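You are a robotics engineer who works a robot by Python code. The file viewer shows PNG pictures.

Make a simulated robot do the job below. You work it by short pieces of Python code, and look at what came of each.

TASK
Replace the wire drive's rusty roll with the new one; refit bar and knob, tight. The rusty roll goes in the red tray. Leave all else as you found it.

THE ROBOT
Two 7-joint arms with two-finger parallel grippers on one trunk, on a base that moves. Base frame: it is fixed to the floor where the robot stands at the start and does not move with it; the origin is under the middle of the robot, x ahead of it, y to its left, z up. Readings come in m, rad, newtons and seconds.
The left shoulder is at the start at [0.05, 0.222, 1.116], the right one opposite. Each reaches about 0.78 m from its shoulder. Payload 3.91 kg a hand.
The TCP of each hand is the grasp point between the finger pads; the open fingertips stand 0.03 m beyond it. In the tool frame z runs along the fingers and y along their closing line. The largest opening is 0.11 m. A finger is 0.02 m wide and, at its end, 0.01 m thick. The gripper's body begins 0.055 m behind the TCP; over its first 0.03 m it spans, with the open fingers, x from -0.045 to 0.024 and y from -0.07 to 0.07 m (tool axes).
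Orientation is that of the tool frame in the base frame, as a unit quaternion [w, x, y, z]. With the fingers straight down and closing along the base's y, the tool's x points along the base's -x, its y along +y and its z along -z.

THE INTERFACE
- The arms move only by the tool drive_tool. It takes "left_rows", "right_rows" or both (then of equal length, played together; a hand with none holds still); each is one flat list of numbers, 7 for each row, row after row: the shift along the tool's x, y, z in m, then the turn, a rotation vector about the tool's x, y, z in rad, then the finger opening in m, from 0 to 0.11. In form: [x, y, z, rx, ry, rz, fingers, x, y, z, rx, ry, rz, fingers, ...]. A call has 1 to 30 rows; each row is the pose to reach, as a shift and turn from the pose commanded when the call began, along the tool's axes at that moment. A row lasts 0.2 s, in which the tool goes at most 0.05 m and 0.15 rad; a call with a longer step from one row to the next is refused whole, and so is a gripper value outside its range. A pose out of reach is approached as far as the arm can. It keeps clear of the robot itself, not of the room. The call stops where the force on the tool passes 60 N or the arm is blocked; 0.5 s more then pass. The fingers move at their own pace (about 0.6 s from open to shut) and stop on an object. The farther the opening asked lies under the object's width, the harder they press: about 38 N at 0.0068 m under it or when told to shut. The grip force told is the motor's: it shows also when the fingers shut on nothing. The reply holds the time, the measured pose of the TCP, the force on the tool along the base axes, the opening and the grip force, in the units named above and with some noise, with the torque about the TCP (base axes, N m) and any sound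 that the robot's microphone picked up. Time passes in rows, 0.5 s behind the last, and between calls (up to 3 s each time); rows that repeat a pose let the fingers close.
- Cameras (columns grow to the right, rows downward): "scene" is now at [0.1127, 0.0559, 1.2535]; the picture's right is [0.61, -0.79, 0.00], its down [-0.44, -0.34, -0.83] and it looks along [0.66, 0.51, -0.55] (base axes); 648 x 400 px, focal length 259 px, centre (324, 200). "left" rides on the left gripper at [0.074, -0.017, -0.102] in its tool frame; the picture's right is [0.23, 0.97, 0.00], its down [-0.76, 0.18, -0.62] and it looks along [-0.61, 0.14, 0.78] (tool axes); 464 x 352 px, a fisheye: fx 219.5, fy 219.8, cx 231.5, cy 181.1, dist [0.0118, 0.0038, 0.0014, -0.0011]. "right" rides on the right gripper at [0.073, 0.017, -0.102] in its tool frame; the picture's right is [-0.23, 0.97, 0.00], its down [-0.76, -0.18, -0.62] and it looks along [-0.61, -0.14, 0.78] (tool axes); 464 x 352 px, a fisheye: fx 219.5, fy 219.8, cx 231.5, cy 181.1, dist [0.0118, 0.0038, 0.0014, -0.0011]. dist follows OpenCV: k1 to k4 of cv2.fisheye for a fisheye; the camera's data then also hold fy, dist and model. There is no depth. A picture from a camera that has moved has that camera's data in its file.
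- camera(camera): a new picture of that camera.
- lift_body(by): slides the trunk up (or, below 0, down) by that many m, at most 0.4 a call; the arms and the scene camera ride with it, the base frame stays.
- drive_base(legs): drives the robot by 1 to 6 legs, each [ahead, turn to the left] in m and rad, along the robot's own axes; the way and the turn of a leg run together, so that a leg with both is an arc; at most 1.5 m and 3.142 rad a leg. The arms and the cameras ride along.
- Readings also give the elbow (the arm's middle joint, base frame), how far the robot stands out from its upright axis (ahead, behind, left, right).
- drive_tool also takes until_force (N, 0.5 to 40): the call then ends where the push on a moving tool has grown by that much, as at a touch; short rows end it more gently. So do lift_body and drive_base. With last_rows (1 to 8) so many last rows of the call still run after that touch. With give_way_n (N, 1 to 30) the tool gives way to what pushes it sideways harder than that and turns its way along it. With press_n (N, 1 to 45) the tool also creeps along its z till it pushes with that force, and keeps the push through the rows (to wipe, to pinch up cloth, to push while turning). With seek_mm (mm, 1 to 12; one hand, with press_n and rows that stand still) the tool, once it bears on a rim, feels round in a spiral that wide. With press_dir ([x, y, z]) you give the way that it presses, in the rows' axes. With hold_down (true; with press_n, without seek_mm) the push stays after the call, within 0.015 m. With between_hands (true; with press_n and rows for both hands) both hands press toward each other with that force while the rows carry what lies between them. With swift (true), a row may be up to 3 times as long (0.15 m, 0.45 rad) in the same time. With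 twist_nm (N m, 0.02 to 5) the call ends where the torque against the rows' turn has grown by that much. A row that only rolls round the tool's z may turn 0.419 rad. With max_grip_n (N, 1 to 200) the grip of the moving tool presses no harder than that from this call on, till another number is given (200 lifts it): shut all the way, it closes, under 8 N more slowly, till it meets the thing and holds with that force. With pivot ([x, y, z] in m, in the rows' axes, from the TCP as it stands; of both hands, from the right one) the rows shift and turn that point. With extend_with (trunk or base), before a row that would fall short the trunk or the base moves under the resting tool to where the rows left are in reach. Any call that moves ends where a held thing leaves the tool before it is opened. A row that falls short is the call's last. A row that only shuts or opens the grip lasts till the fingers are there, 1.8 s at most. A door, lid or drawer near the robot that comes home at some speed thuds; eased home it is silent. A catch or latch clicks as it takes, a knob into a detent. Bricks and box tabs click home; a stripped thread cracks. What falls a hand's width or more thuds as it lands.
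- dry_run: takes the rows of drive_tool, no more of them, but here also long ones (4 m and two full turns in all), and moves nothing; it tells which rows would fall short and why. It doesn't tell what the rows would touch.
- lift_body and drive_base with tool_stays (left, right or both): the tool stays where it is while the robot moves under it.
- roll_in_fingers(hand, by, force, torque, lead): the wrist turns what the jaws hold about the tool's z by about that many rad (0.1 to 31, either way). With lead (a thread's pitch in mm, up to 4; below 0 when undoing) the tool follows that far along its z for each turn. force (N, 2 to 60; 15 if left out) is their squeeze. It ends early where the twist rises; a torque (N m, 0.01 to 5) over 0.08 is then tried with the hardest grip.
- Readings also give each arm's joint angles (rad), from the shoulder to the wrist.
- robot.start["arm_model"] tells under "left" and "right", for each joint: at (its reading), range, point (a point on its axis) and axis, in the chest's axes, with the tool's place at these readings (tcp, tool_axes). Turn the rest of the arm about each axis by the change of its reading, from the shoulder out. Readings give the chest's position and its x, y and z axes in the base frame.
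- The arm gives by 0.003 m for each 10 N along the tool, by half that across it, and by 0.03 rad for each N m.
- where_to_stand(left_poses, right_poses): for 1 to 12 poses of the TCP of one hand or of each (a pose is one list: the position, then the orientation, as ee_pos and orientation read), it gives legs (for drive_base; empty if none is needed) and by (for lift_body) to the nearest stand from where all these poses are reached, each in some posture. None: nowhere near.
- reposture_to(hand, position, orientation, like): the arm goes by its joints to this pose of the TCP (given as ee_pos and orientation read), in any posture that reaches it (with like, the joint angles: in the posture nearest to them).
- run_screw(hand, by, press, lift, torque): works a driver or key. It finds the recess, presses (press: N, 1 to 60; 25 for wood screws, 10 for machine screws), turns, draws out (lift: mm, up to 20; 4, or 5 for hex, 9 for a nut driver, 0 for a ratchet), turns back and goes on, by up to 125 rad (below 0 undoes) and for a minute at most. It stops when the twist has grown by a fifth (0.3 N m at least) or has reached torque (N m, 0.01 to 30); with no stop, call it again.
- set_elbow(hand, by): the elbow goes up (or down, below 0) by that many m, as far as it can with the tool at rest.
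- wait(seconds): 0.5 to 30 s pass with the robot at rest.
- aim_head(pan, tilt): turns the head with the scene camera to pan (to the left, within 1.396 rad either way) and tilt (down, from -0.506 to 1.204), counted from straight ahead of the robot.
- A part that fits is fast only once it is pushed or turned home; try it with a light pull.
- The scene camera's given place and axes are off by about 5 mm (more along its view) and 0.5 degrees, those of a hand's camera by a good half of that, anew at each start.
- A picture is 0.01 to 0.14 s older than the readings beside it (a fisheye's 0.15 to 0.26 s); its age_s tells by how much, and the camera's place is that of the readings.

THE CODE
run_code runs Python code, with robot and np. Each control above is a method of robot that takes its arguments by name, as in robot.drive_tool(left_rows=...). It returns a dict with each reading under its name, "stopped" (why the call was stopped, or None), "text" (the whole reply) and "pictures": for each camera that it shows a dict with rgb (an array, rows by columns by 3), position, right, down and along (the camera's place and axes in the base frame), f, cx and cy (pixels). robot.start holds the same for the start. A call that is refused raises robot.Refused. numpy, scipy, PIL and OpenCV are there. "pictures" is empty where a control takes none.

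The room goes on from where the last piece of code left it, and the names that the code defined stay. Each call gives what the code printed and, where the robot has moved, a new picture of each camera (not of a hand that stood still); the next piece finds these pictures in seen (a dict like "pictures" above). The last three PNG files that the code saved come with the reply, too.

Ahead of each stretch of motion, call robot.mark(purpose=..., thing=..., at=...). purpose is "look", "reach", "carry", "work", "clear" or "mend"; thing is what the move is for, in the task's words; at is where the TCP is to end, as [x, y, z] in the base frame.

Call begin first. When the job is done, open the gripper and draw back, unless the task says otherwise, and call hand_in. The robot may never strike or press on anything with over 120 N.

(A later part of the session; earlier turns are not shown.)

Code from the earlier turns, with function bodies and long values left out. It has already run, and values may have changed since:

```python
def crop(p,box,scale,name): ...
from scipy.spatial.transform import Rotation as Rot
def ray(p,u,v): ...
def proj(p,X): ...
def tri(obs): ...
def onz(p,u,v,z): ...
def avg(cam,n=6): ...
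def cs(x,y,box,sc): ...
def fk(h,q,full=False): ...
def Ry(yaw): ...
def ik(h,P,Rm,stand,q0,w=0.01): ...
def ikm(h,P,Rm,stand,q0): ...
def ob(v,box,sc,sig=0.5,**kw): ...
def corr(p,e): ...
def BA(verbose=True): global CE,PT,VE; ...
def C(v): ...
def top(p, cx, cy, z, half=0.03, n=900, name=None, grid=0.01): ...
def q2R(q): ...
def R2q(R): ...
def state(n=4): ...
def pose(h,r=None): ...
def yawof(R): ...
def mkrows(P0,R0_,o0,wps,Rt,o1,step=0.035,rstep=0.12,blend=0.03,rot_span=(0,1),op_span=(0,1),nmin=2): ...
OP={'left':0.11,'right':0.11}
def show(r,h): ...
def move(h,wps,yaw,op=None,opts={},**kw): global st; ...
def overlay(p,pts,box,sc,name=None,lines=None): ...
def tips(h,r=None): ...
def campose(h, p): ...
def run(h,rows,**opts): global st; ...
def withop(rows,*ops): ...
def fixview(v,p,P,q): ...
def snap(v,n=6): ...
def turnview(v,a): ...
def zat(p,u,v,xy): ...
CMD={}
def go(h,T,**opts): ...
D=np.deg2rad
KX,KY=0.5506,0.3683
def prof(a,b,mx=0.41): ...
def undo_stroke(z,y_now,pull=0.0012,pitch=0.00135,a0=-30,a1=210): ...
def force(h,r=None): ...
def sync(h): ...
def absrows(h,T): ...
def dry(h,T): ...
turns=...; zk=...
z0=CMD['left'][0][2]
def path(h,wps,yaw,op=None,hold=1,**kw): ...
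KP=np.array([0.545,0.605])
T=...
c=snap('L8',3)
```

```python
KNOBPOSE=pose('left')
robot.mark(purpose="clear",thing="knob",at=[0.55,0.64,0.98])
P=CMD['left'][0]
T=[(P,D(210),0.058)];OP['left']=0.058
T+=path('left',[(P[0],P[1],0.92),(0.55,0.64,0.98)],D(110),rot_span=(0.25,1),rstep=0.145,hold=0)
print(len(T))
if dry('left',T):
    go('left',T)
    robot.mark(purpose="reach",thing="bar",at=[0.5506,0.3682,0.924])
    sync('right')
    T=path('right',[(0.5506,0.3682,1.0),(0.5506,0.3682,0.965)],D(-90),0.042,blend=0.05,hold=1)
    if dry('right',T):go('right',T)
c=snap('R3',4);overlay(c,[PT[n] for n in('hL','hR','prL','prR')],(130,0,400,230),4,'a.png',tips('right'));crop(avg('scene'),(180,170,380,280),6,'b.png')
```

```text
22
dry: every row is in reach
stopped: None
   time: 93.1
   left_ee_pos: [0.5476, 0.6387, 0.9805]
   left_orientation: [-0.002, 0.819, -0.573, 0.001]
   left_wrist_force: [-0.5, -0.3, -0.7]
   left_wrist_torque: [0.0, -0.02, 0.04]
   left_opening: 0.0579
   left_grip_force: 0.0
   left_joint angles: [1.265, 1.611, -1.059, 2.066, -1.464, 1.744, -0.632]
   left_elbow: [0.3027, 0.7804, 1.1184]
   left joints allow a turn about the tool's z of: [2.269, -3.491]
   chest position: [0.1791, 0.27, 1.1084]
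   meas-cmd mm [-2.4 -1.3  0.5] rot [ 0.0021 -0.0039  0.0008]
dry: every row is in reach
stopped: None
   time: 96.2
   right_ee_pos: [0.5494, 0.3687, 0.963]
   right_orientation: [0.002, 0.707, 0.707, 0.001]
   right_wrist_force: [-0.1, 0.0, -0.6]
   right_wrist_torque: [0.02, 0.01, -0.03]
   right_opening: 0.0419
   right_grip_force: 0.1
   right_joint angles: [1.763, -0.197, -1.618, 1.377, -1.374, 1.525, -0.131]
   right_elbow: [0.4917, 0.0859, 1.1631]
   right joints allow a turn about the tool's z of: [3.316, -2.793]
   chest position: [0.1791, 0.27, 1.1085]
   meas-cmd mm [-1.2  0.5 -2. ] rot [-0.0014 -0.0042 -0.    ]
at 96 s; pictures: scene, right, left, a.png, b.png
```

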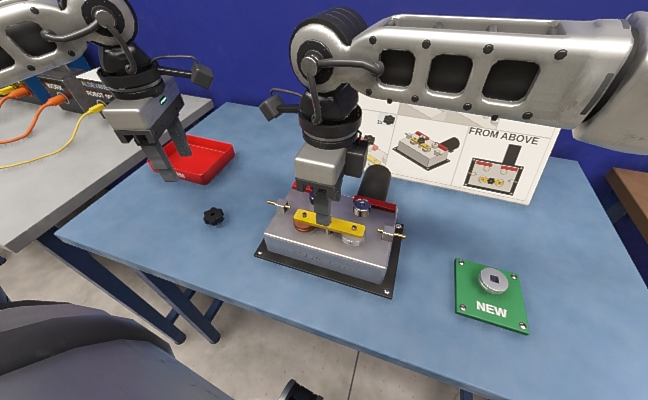

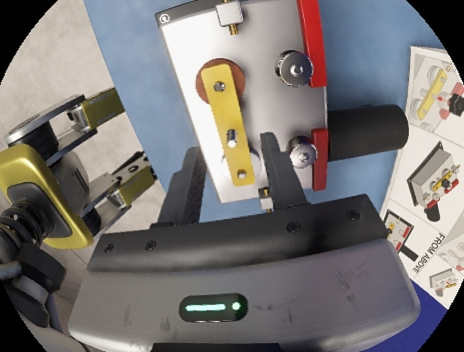

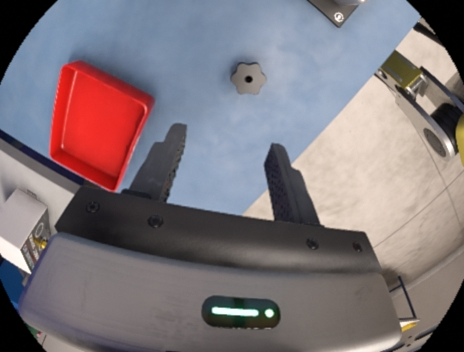

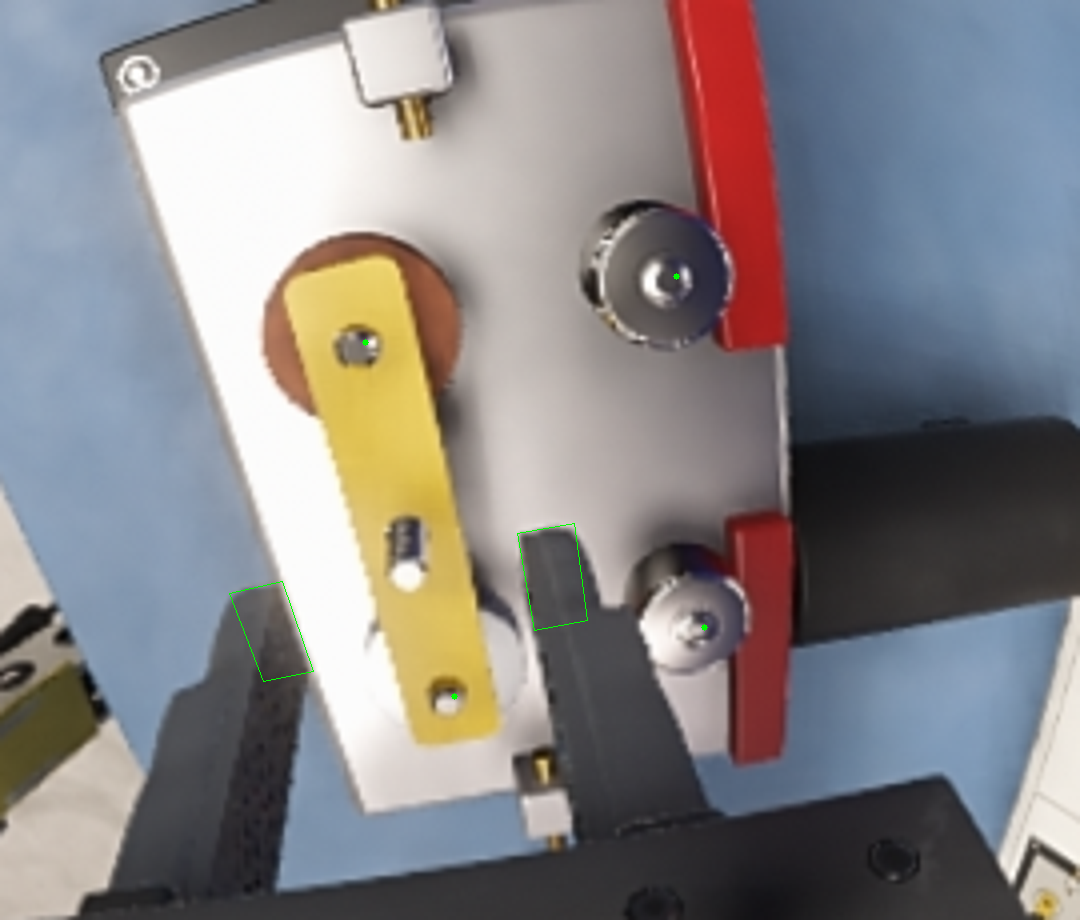

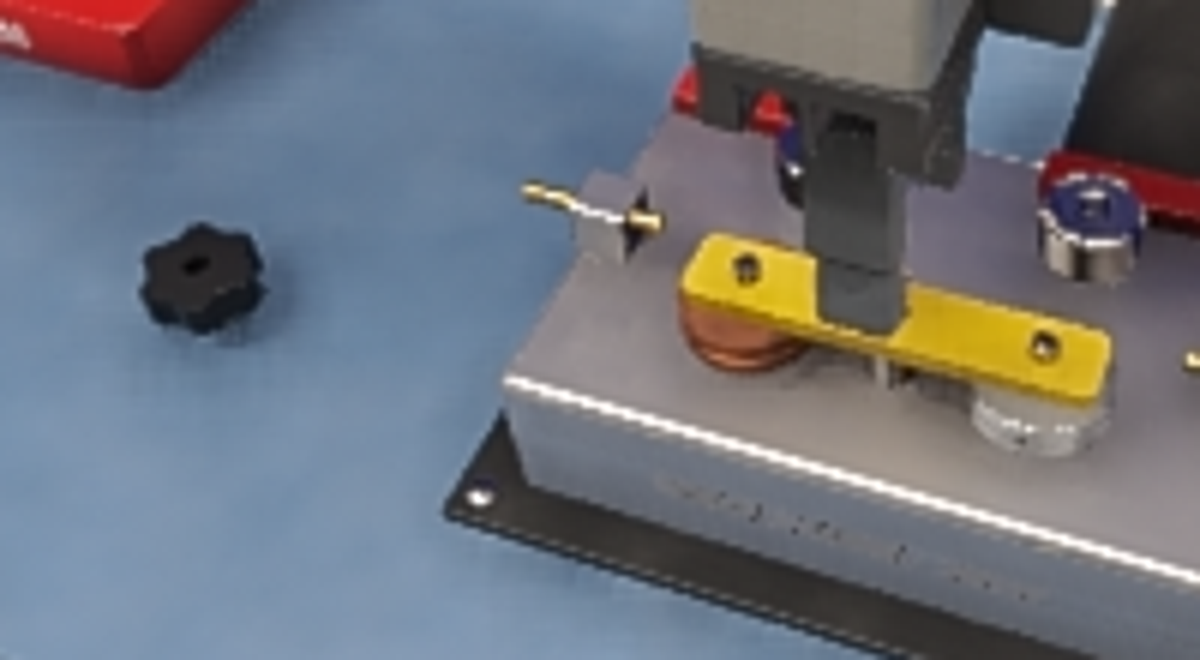

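```python
cL=snap('L9',4);cS=snap('S9',4)
T=path('right',[(0.5508,0.3682,0.9245)],D(-90),0.032,step=0.013,hold=0)
T+=[(T[-1][0],T[-1][1],0)]*3
go('right',T)
c=snap('R4',4);overlay(c,[PT[n] for n in('hL','hR','prL','prR')],(130,0,400,230),4,'a.png',tips('right'))
overlay(cL,[],(30,0,370,210),3.5,'b.png');crop(cS,(135,125,250,235),9,'c.png')
```

```text
stopped: None
   time: 98.3
   right_ee_pos: [0.5506, 0.3682, 0.9234]
   right_orientation: [0.002, 0.707, 0.707, 0.001]
   right_wrist_force: [1.0, -0.3, 0.6]
   right_mean force: [0.32, -0.25, 0.32]
   right_wrist_torque: [0.02, -0.01, 0.02]
   right_opening: 0.0215
   right_grip_force: 38.6
   right_joint angles: [1.696, -0.202, -1.682, 1.388, -1.428, 1.463, -0.12]
   right_elbow: [0.4937, 0.0897, 1.1406]
   right joints allow a turn about the tool's z of: [3.142, -2.793]
   chest position: [0.1792, 0.27, 1.1084]
   meas-cmd mm [-0.2  0.  -1.1] rot [-0.0014 -0.0042 -0.    ]
at 98 s; pictures: scene, right, a.png, b.png, c.png
```

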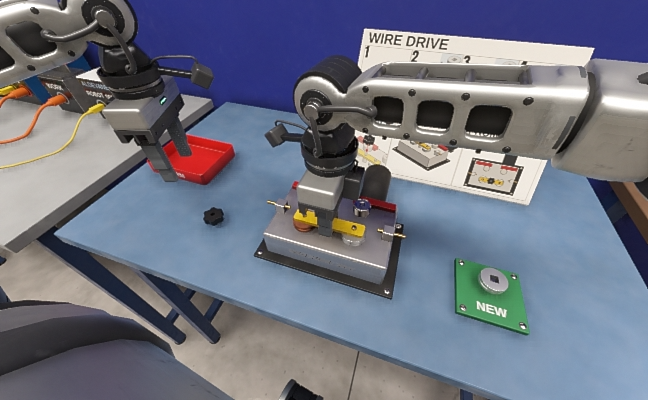

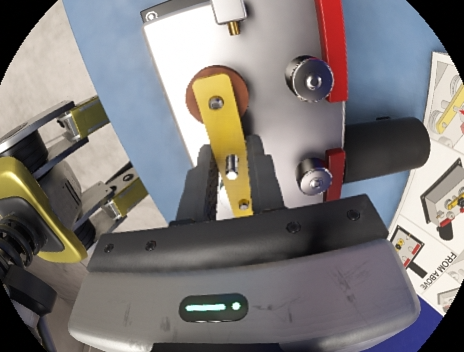

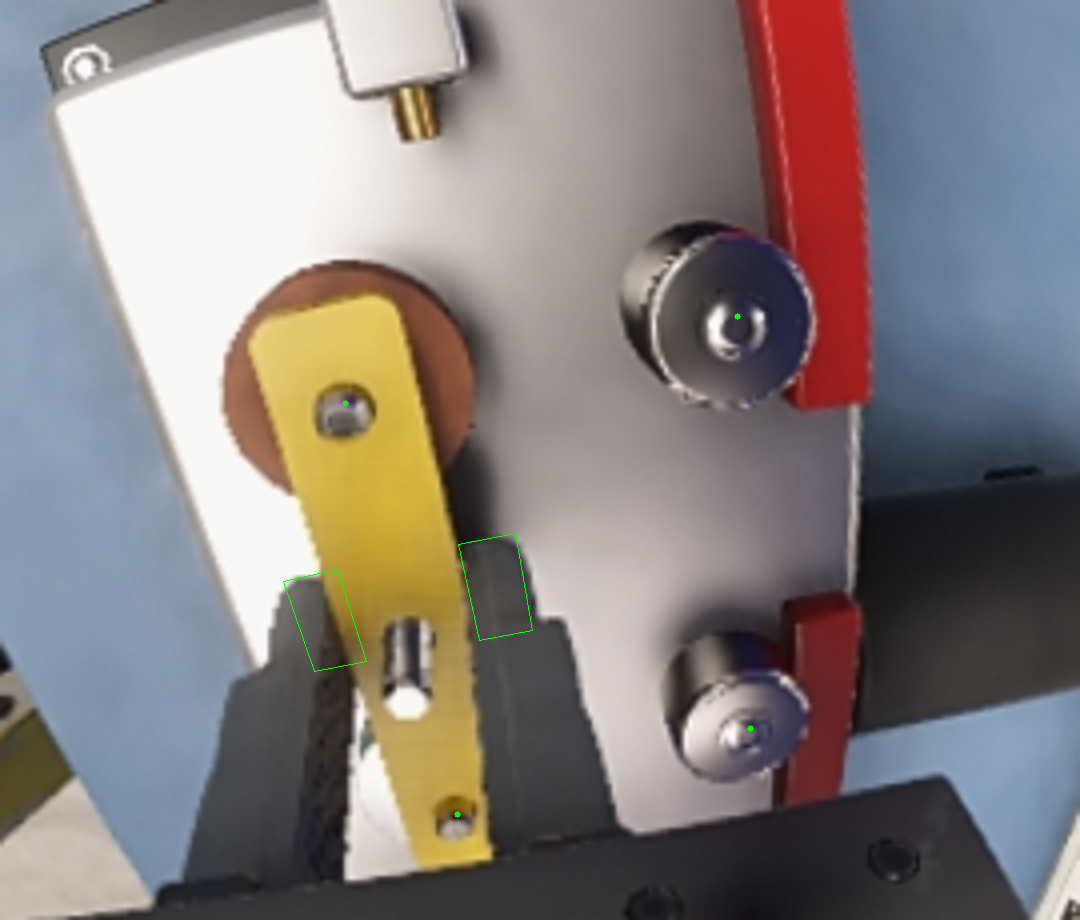

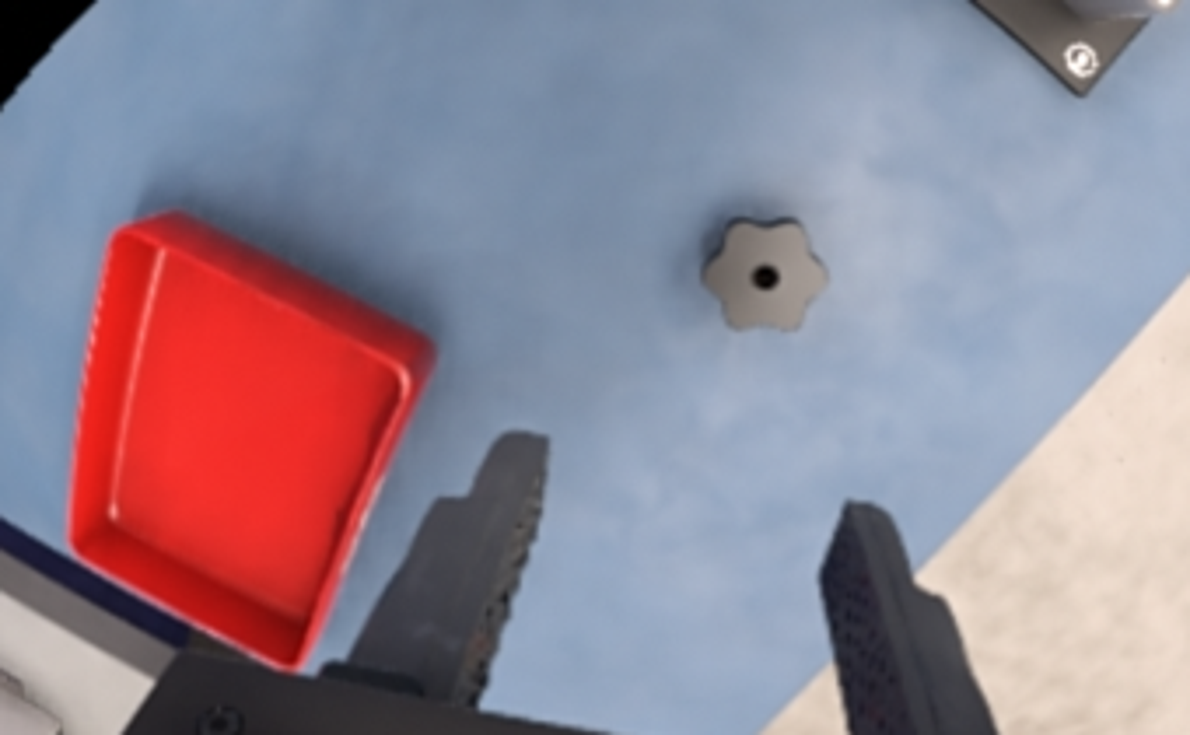

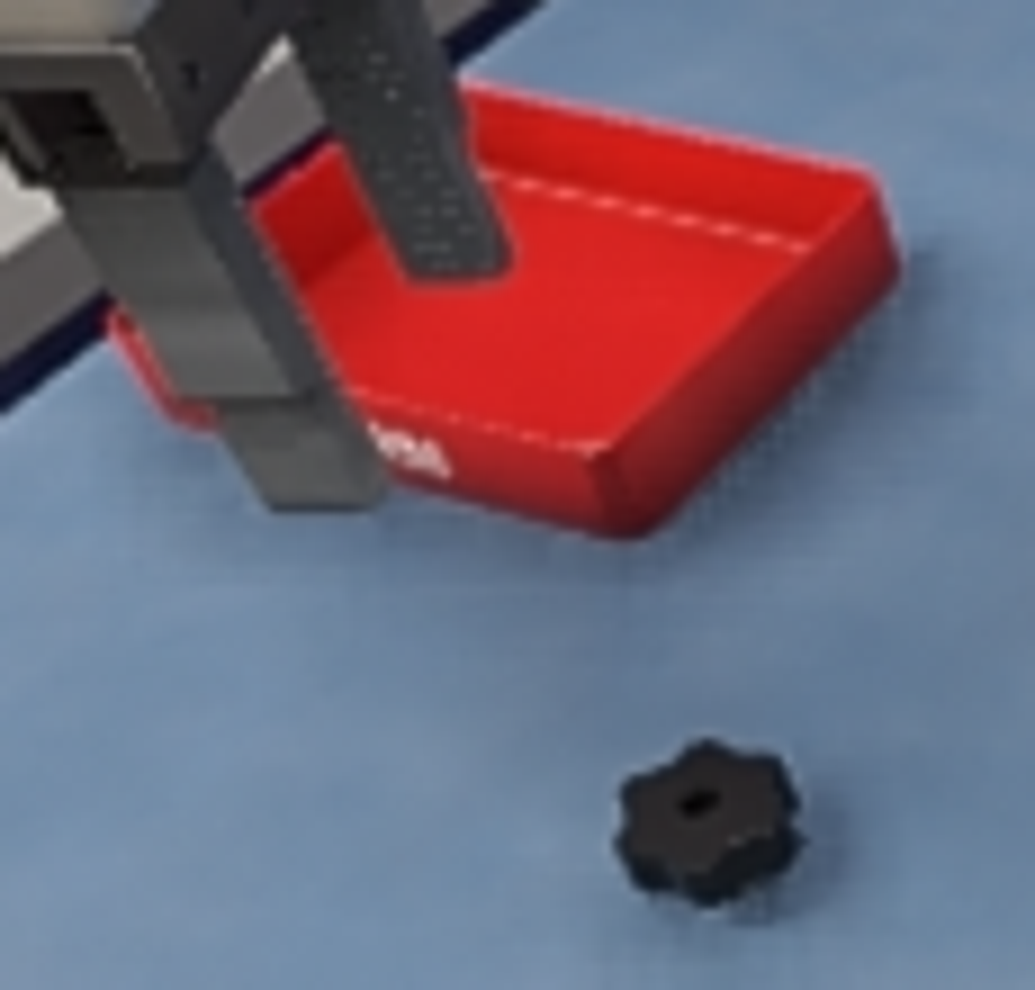

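```python
BARPOSE=pose('right');BARCMD=CMD['right']
ob('R4',(130,0),4,hL=(345,410),hR=(455,818),prL=(737,326),prR=(745,734),sFL=(86,67),pFL=(40,49))
ob('L9',(30,0),3.5,sFL=(1080,60),pFL=(1083,97),kt=(765,277),trBR=(112,234),trFR=(412,368))
ob('S9',(135,125),9,kt=(699,802),trBR=(872,175),trFR=(600,455))
ob('S9',(180,170),6,sFL=(479,495),hL=(746,268),hR=(1045,346),tL=(521,190),cFL=(505,381),prR=(1094,203))
BA()
for n,(x,y) in dict(BL=(70,550),FL=(298,672)).items():print(n,onz(C('L9'),*cs(x,y,(30,0),3.5),PT['trFR'][2]))
robot.mark(purpose="carry",thing="bar",at=[0.50,-0.16,1.0])
P=CMD['right'][0]
T=[(P+[0,0,d],D(-90),0) for d in (0.001,0.003,0.006,0.010,0.015,0.02,0.025,0.03,0.034,0.036)]
go('right',T,until_force=10)
c=snap('R5',4);overlay(c,[],(130,0,400,230),4,'a.png');crop(avg('scene'),(280,170,380,260),10,'b.png')
```

```text
cFL [0.5127 0.4704 0.875 ] [0.0004 0.0004 0.0024]
cFR [0.5145 0.2656 0.875 ] [0.0005 0.0005 0.0024]
gBL [0.5966 0.1383 0.8267] [0.0005 0.0005 0.0024]
gBR [0.5965 0.0558 0.8268] [0.0006 0.0006 0.0024]
gFL [0.5145 0.1381 0.8267] [0.0005 0.0005 0.0024]
gFR [0.5146 0.056  0.8268] [0.0006 0.0005 0.0024]
hL [0.5503 0.4101 0.9044] [0.0003 0.0003 0.0024]
hR [0.5504 0.3259 0.9044] [0.0003 0.0003 0.0024]
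knob [0.5505 0.3682 0.9239] [0.0003 0.0004 0.0025]
kt [0.5439 0.608  0.8391] [0.0006 0.0008 0.003 ]
new [0.5675 0.0973 0.8463] [0.0005 0.0005 0.0025]
pFL [0.4949 0.492  0.8218] [0.0004 0.0005 0.0025]
pFR [0.4963 0.2436 0.8217] [0.0005 0.0005 0.0025]
prL [0.6122 0.41   0.8955] [0.0003 0.0003 0.0024]
prR [0.6125 0.3261 0.8954] [0.0003 0.0003 0.0024]
sBR [0.6458 0.2526 0.8227] [0.001  0.0007 0.0025]
sFL [0.5041 0.4831 0.8227] [0.0004 0.0004 0.0025]
sFR [0.5054 0.2525 0.8226] [0.0005 0.0004 0.0025]
tL [0.5698 0.4913 0.8893] [0.0004 0.0005 0.0025]
tR [0.5705 0.2451 0.8894] [0.0005 0.0006 0.0025]
trBR [0.7571 0.6977 0.8462] [0.0036 0.0028 0.0053]
trFR [0.6266 0.6908 0.8492] [0.001  0.0016 0.0037]
{'S': array([ 0.0022,  0.0011, -0.0016, -0.0083,  0.0004,  0.0001]), 'L': array([ 0.0031,  0.0016,  0.0001, -0.0017,  0.0008, -0.0024]), 'R': array([-0.0008, -0.0023, -0.0065,  0.0017,  0.0033, -0.0048])}
L0 rms 0.22 sFL [ 0.5 -0.3]
L1 rms 0.22 cFL [-0.7 -0.1]
L2 rms 0.4 knob [0.1 0.9]
L3 rms 0.17 prL [ 0.4 -0. ]
L4 rms 0.23 prR [-0.2  0.5]
L9 rms 0.36 pFL [-0.8 -0.2]
R0 rms 0.24 hL [-0.6 -0.1]
R1 rms 0.24 prL [-0.2  0.7]
R2 rms 0.16 gBR [ 0.3 -0. ]
R4 rms 0.23 prR [ 0.6 -0.1]
S0 rms 0.25 new [-0.   0.5]
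S1 rms 0.21 prR [-0.6  0. ]
S9 rms 0.21 sFL [ 0.4 -0.1]
BL [0.7549 0.8502 0.8492]
FL [0.6264 0.8502 0.8492]
stopped: None
   time: 100.6
   right_ee_pos: [0.5501, 0.3687, 0.96]
   right_orientation: [0.002, 0.707, 0.707, 0.001]
   right_wrist_force: [0.2, -0.1, -0.4]
   right_wrist_torque: [-0.04, -0.02, -0.01]
   right_opening: 0.0215
   right_grip_force: 38.1
   right_joint angles: [1.756, -0.199, -1.623, 1.377, -1.379, 1.522, -0.129]
   right_elbow: [0.4935, 0.088, 1.1616]
   right joints allow a turn about the tool's z of: [3.316, -2.793]
   chest position: [0.1791, 0.2701, 1.1085]
   meas-cmd mm [-0.7  0.5 -0.5] rot [-0.0014 -0.0042 -0.    ]
at 101 s; pictures: scene, right, a.png, b.png
```

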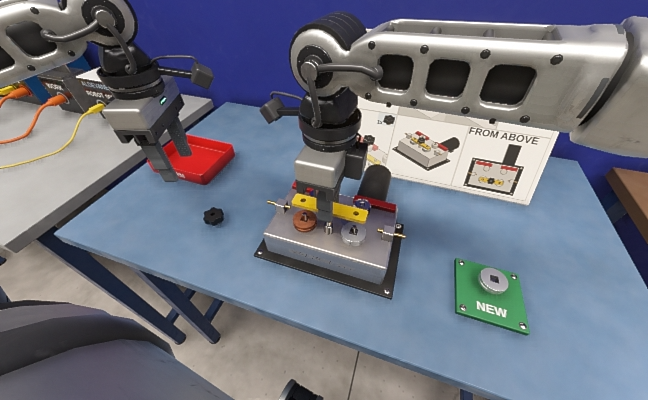

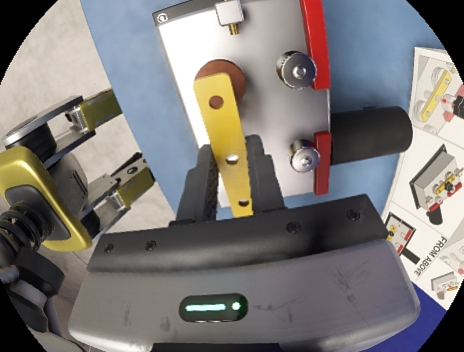

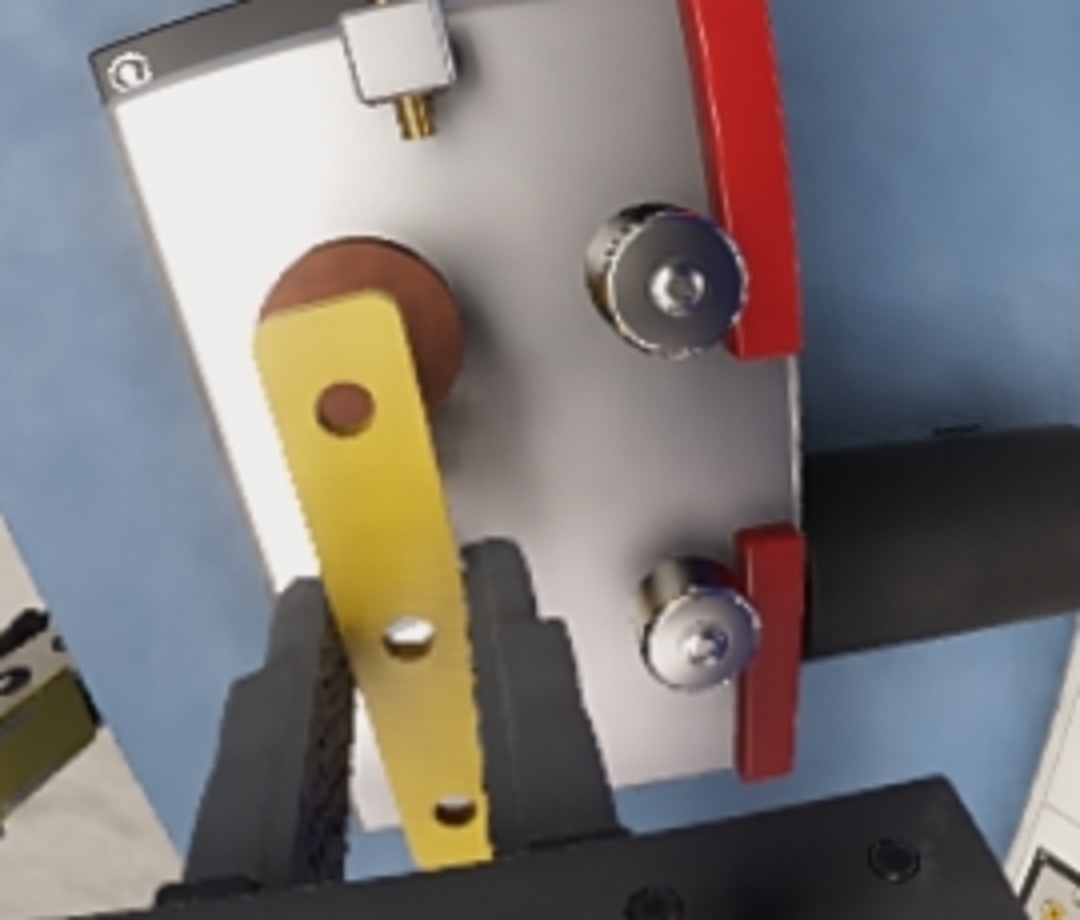

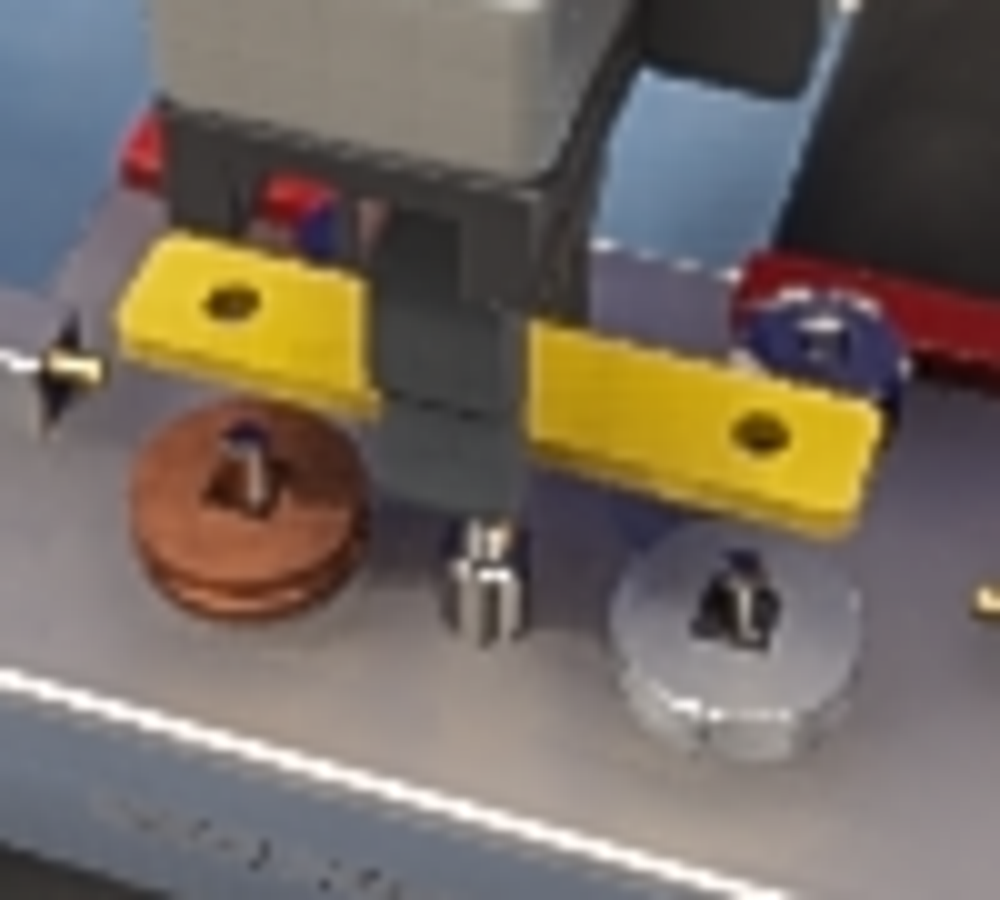

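```python
BARHOVER=pose('right')
T=path('right',[(0.548,0.34,0.99),(0.50,-0.16,1.0)],D(-90),hold=0,step=0.042)
if dry('right',T):
    go('right',T)
    robot.mark(purpose="reach",thing="rusty roll",at=[0.5504,0.4101,0.909])
    sync('left')
    T=path('left',[(0.5504,0.4101,0.98),(0.5504,0.4101,0.955)],D(90),0.056,hold=2,step=0.035)
    if dry('left',T):go('left',T)
c=snap('L10',5);overlay(c,[PT[n] for n in('hL','hR','prL','prR')],(100,0,370,230),4,'a.png',tips('left'));top(c,0.5504,0.4101,0.894,name='b.png');
```

```text
dry: every row is in reach
stopped: None
   time: 104.5
   right_ee_pos: [0.5003, -0.1601, 0.9979]
   right_orientation: [0.001, 0.706, 0.708, -0.001]
   right_wrist_force: [-0.4, 0.8, -0.9]
   right_wrist_torque: [-0.02, -0.01, -0.03]
   right_opening: 0.0215
   right_grip_force: 37.4
   right_joint angles: [1.803, 1.4, -1.56, 1.915, -1.452, 1.784, -1.169]
   right_elbow: [0.2334, -0.2517, 1.1234]
   right joints allow a turn about the tool's z of: [4.189, -1.745]
   chest position: [0.1791, 0.27, 1.1087]
   meas-cmd mm [ 0.3 -0.1 -2.1] rot [-0.0028 -0.      0.0028]
dry: every row is in reach
stopped: None
   time: 106.7
   left_ee_pos: [0.5527, 0.4107, 0.9534]
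   left_orientation: [0.003, -0.706, 0.709, 0.001]
   left_wrist_force: [0.4, 0.3, 0.3]
   left_mean force: [-0.16, 0.03, -0.48]
   left_wrist_torque: [0.01, 0.0, -0.01]
   left_opening: 0.0579
   left_grip_force: 0.0
   left_joint angles: [1.421, 0.911, -1.278, 2.18, -1.55, 1.772, -0.192]
   left_elbow: [0.4812, 0.6822, 1.087]
   left joints allow a turn about the tool's z of: [2.793, -3.142]
   chest position: [0.1802, 0.2702, 1.1099]
   meas-cmd mm [ 2.3  0.6 -1.6] rot [ 0.0057 -0.0028 -0.0042]
at 107 s; pictures: scene, right, left, a.png, b.png
```

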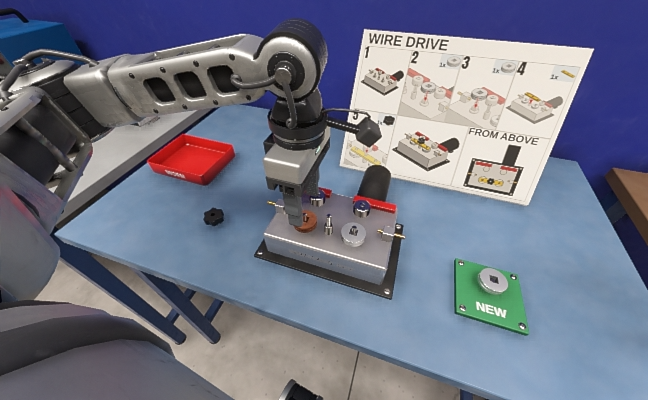

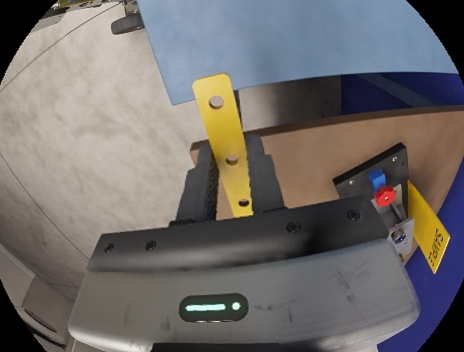

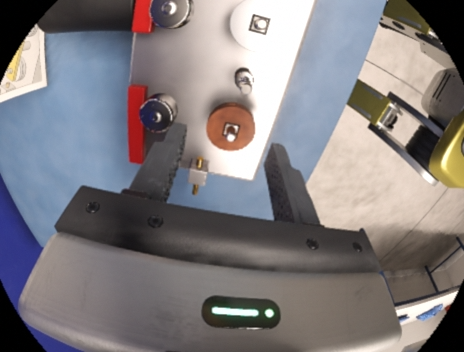

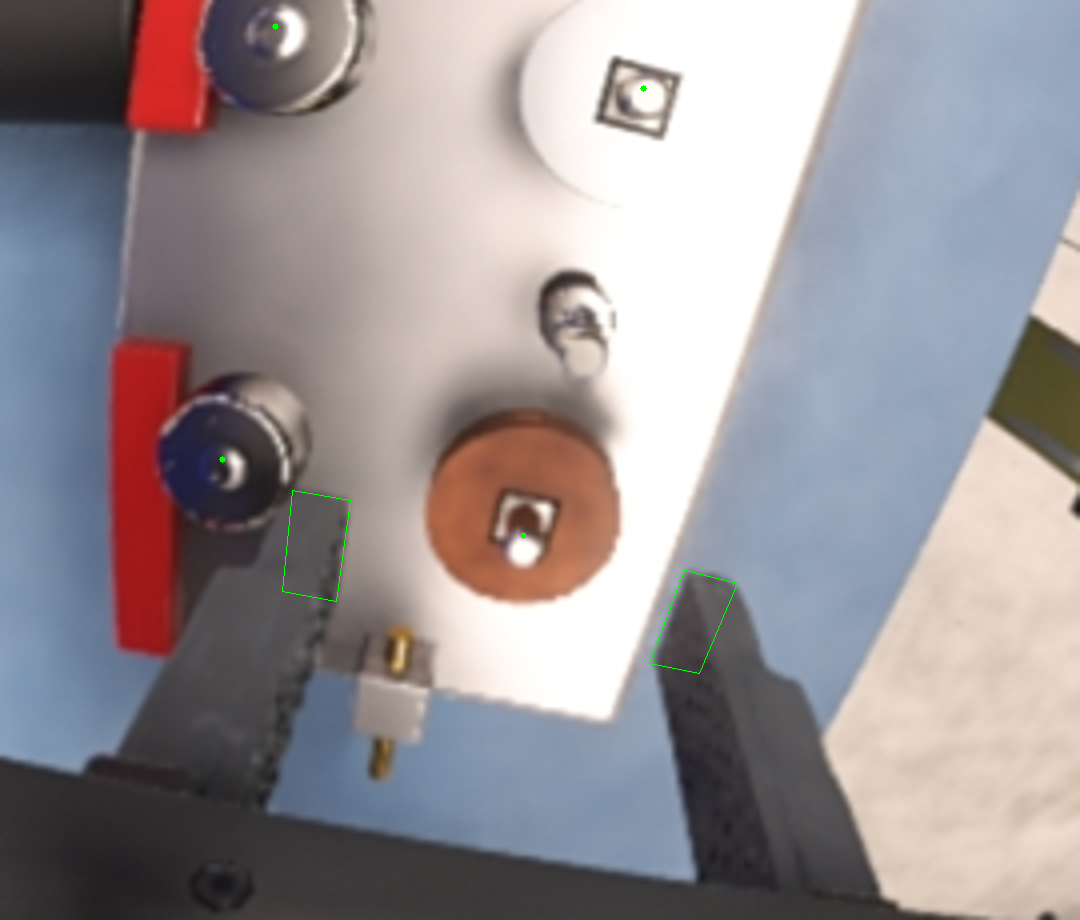

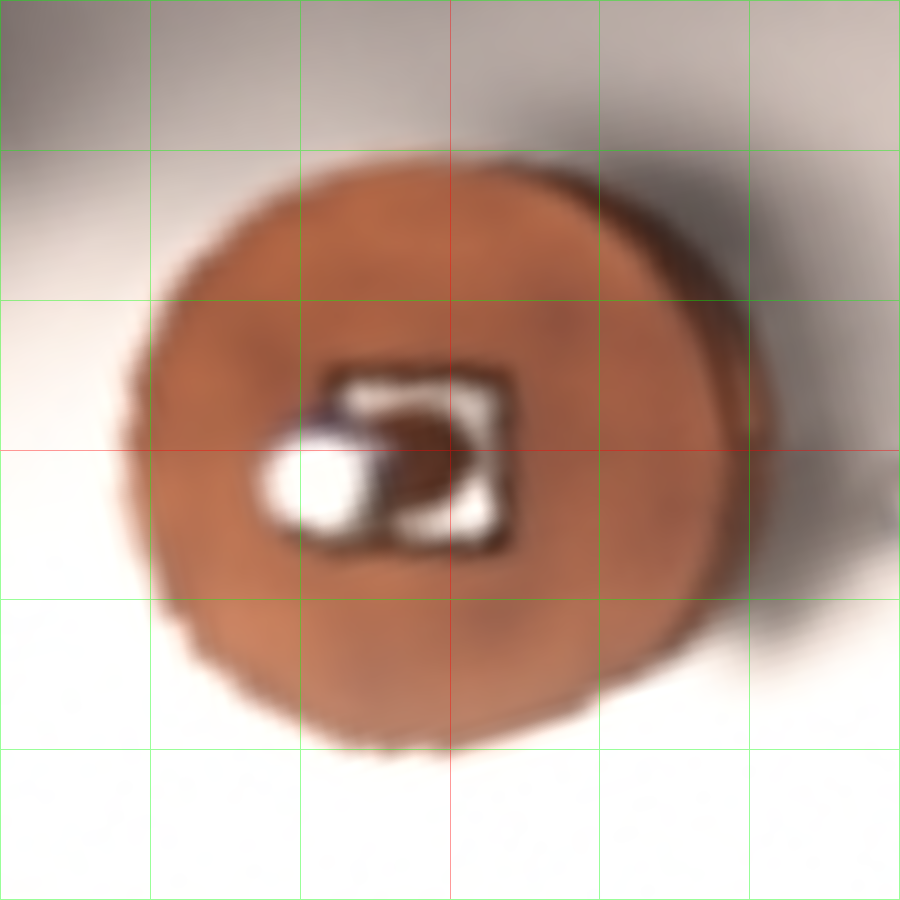

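```python
def circ(x,y,z,r=0.02,n=48): return [np.array([x+r*np.cos(a),y+r*np.sin(a),z]) for a in np.linspace(0,2*np.pi,n)]
cS=snap('S10',6)
overlay(cS,[],(285,200,375,255),12,'a.png',[circ(0.5504,0.3259,0.894),circ(0.5504,0.3259,0.882),circ(0.5504,0.4101,0.894)])
overlay(cS,[],(465,255,520,305),16,'b.png',[circ(*PT['new']),circ(*(PT['new']-[0,0,0.012]))])
overlay(C('R0'),[],(385,160,445,200),18,'c.png',[circ(0.5504,y,z) for y in(0.3259,0.4101) for z in(0.894,0.882)]);
```

```text
at 107 s; pictures: a.png, b.png, c.png
```

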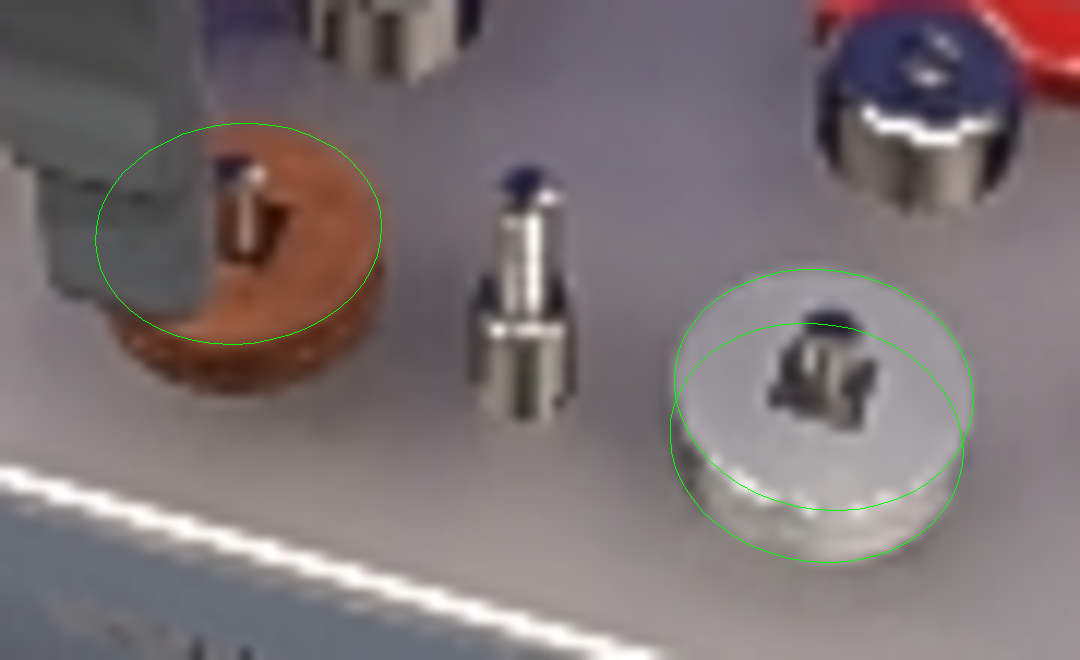

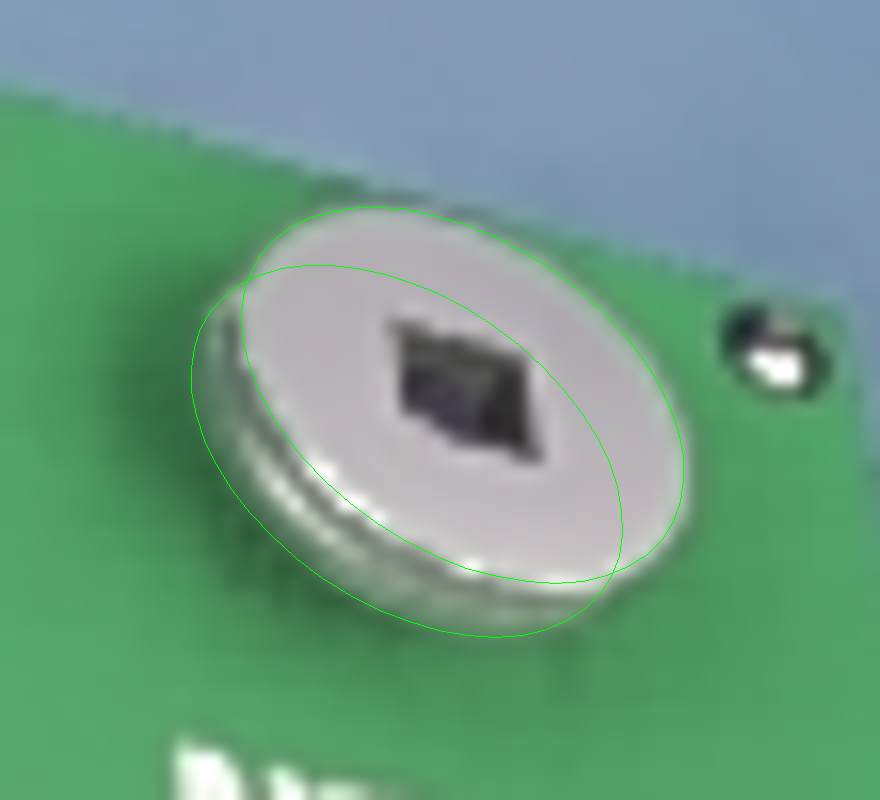

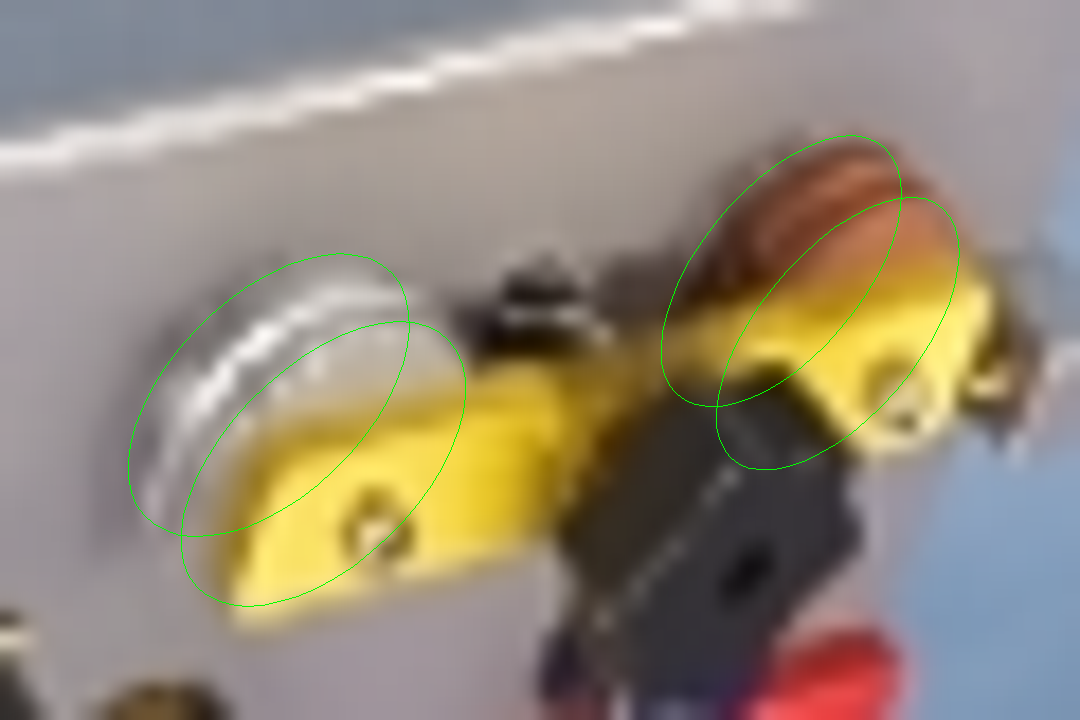

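```python
sync('left')
T=path('left',[(0.5504,0.4104,0.912)],D(90),0.05,step=0.013,hold=0)
T+=[(T[-1][0],T[-1][1],0)]*3
go('left',T)
c=snap('L11',5);overlay(c,[PT[n] for n in('hL','hR','prL','prR')],(100,0,370,230),4,'a.png',tips('left')+[circ(0.5504,0.4101,0.894)]);top(c,0.5504,0.4101,0.894,name='b.png');
```

```text
stopped: None
   time: 108.8
   left_ee_pos: [0.5506, 0.4103, 0.9125]
   left_orientation: [0.003, 0.709, -0.705, 0.0]
   left_wrist_force: [-0.6, 0.2, -1.1]
   left_mean force: [-0.31, 0.32, -0.02]
   left_wrist_torque: [-0.03, 0.04, -0.02]
   left_opening: 0.0387
   left_grip_force: 37.7
   left_joint angles: [1.326, 0.93, -1.328, 2.194, -1.658, 1.689, -0.199]
   left_elbow: [0.4738, 0.6855, 1.0728]
   left joints allow a turn about the tool's z of: [2.793, -3.142]
   chest position: [0.1803, 0.2702, 1.1098]
   meas-cmd mm [ 0.2 -0.1  0.5] rot [-0.0042  0.0042  0.0057]
at 109 s; pictures: scene, left, a.png, b.png
```

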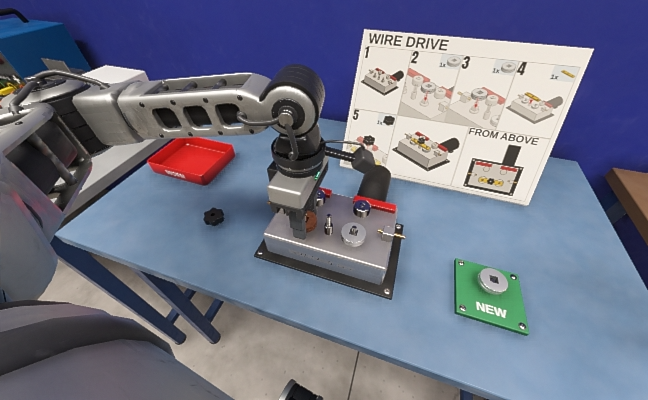

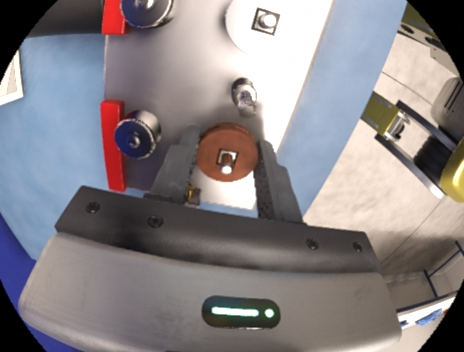

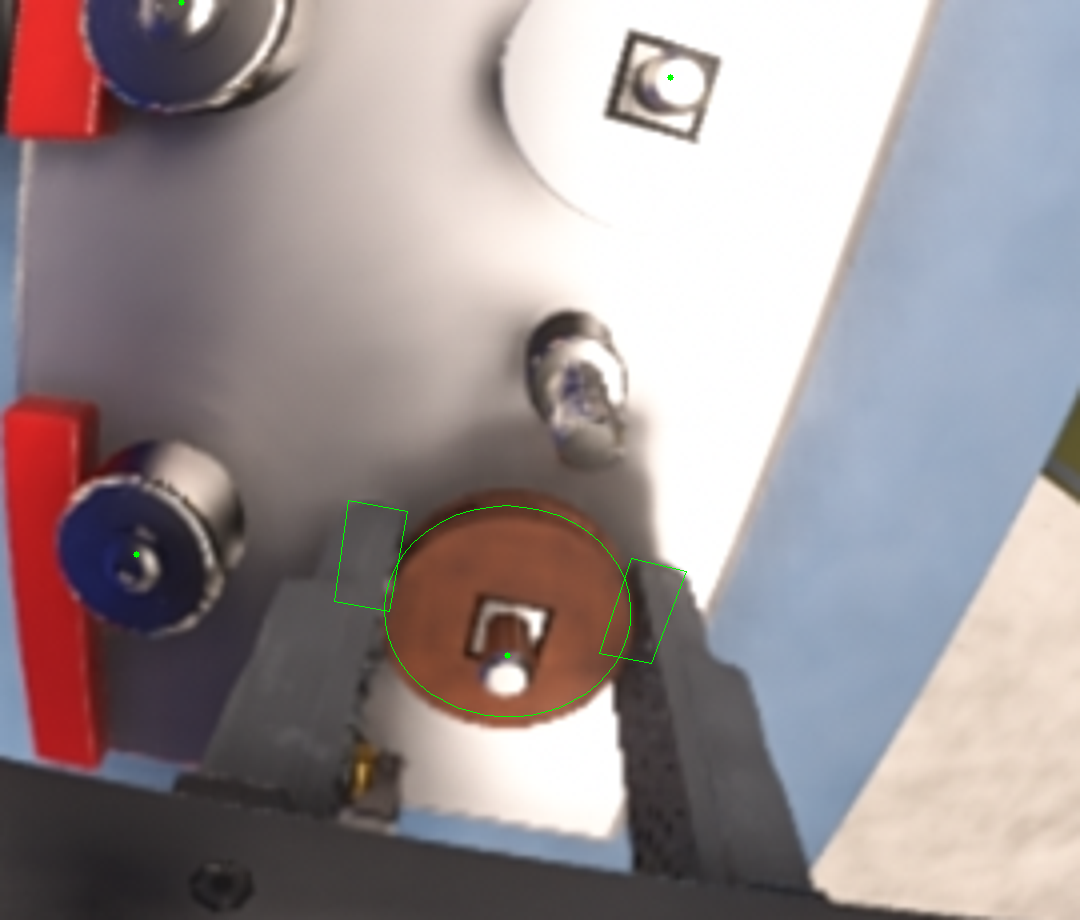

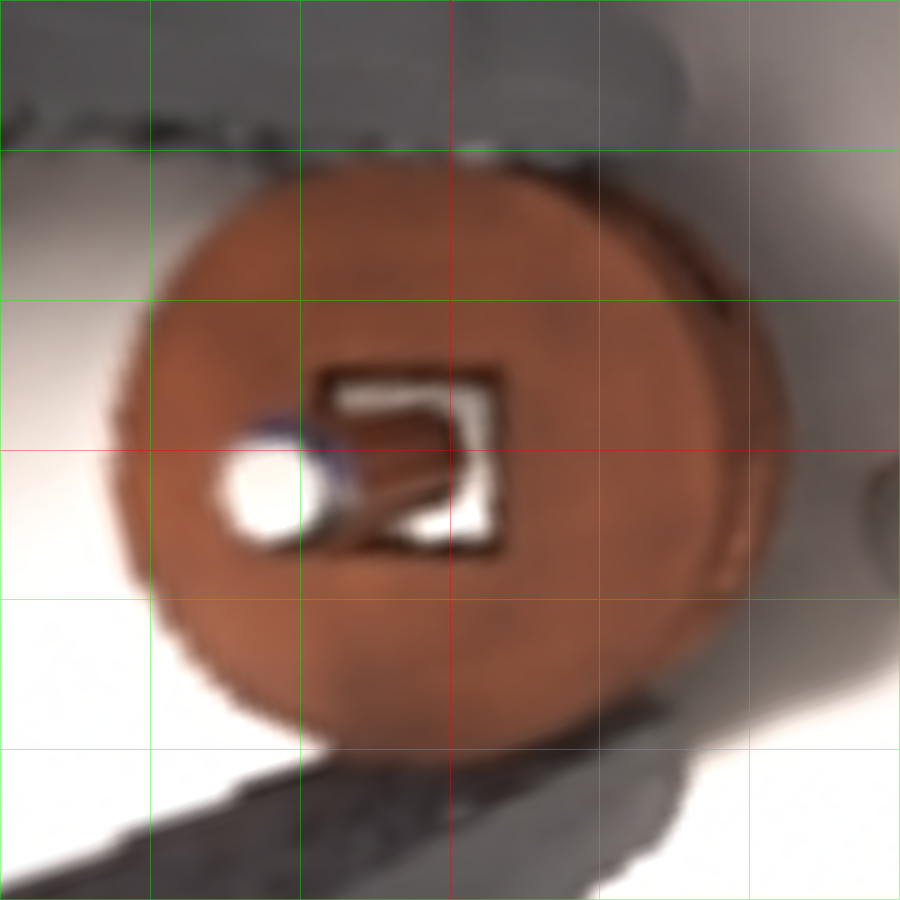

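```python
ROLLPOSE=pose('left');ROLLCMD=CMD['left']
robot.mark(purpose="carry",thing="rusty roll",at=[0.688,0.765,0.853])
P=CMD['left'][0]
T=[(P+[0,0,d],D(90),0) for d in (0.001,0.003,0.006,0.010,0.015,0.02,0.025,0.03,0.034,0.036)]
go('left',T,until_force=12)
c=snap('L12',4);overlay(c,[],(100,0,370,230),4,'a.png');crop(avg('scene'),(270,170,370,260),10,'b.png')
```

```text
stopped: None
   time: 111.1
   left_ee_pos: [0.5503, 0.4108, 0.9472]
   left_orientation: [0.003, 0.709, -0.705, 0.0]
   left_wrist_force: [0.6, -0.1, -1.4]
   left_wrist_torque: [0.02, 0.0, -0.05]
   left_opening: 0.0387
   left_grip_force: 38.1
   left_joint angles: [1.396, 0.923, -1.271, 2.192, -1.559, 1.759, -0.187]
   left_elbow: [0.4749, 0.6847, 1.0803]
   left joints allow a turn about the tool's z of: [2.793, -3.142]
   chest position: [0.1803, 0.2702, 1.1098]
   meas-cmd mm [-0.1  0.4 -0.8] rot [-0.0042  0.0042  0.0057]
at 111 s; pictures: scene, left, a.png, b.png
```

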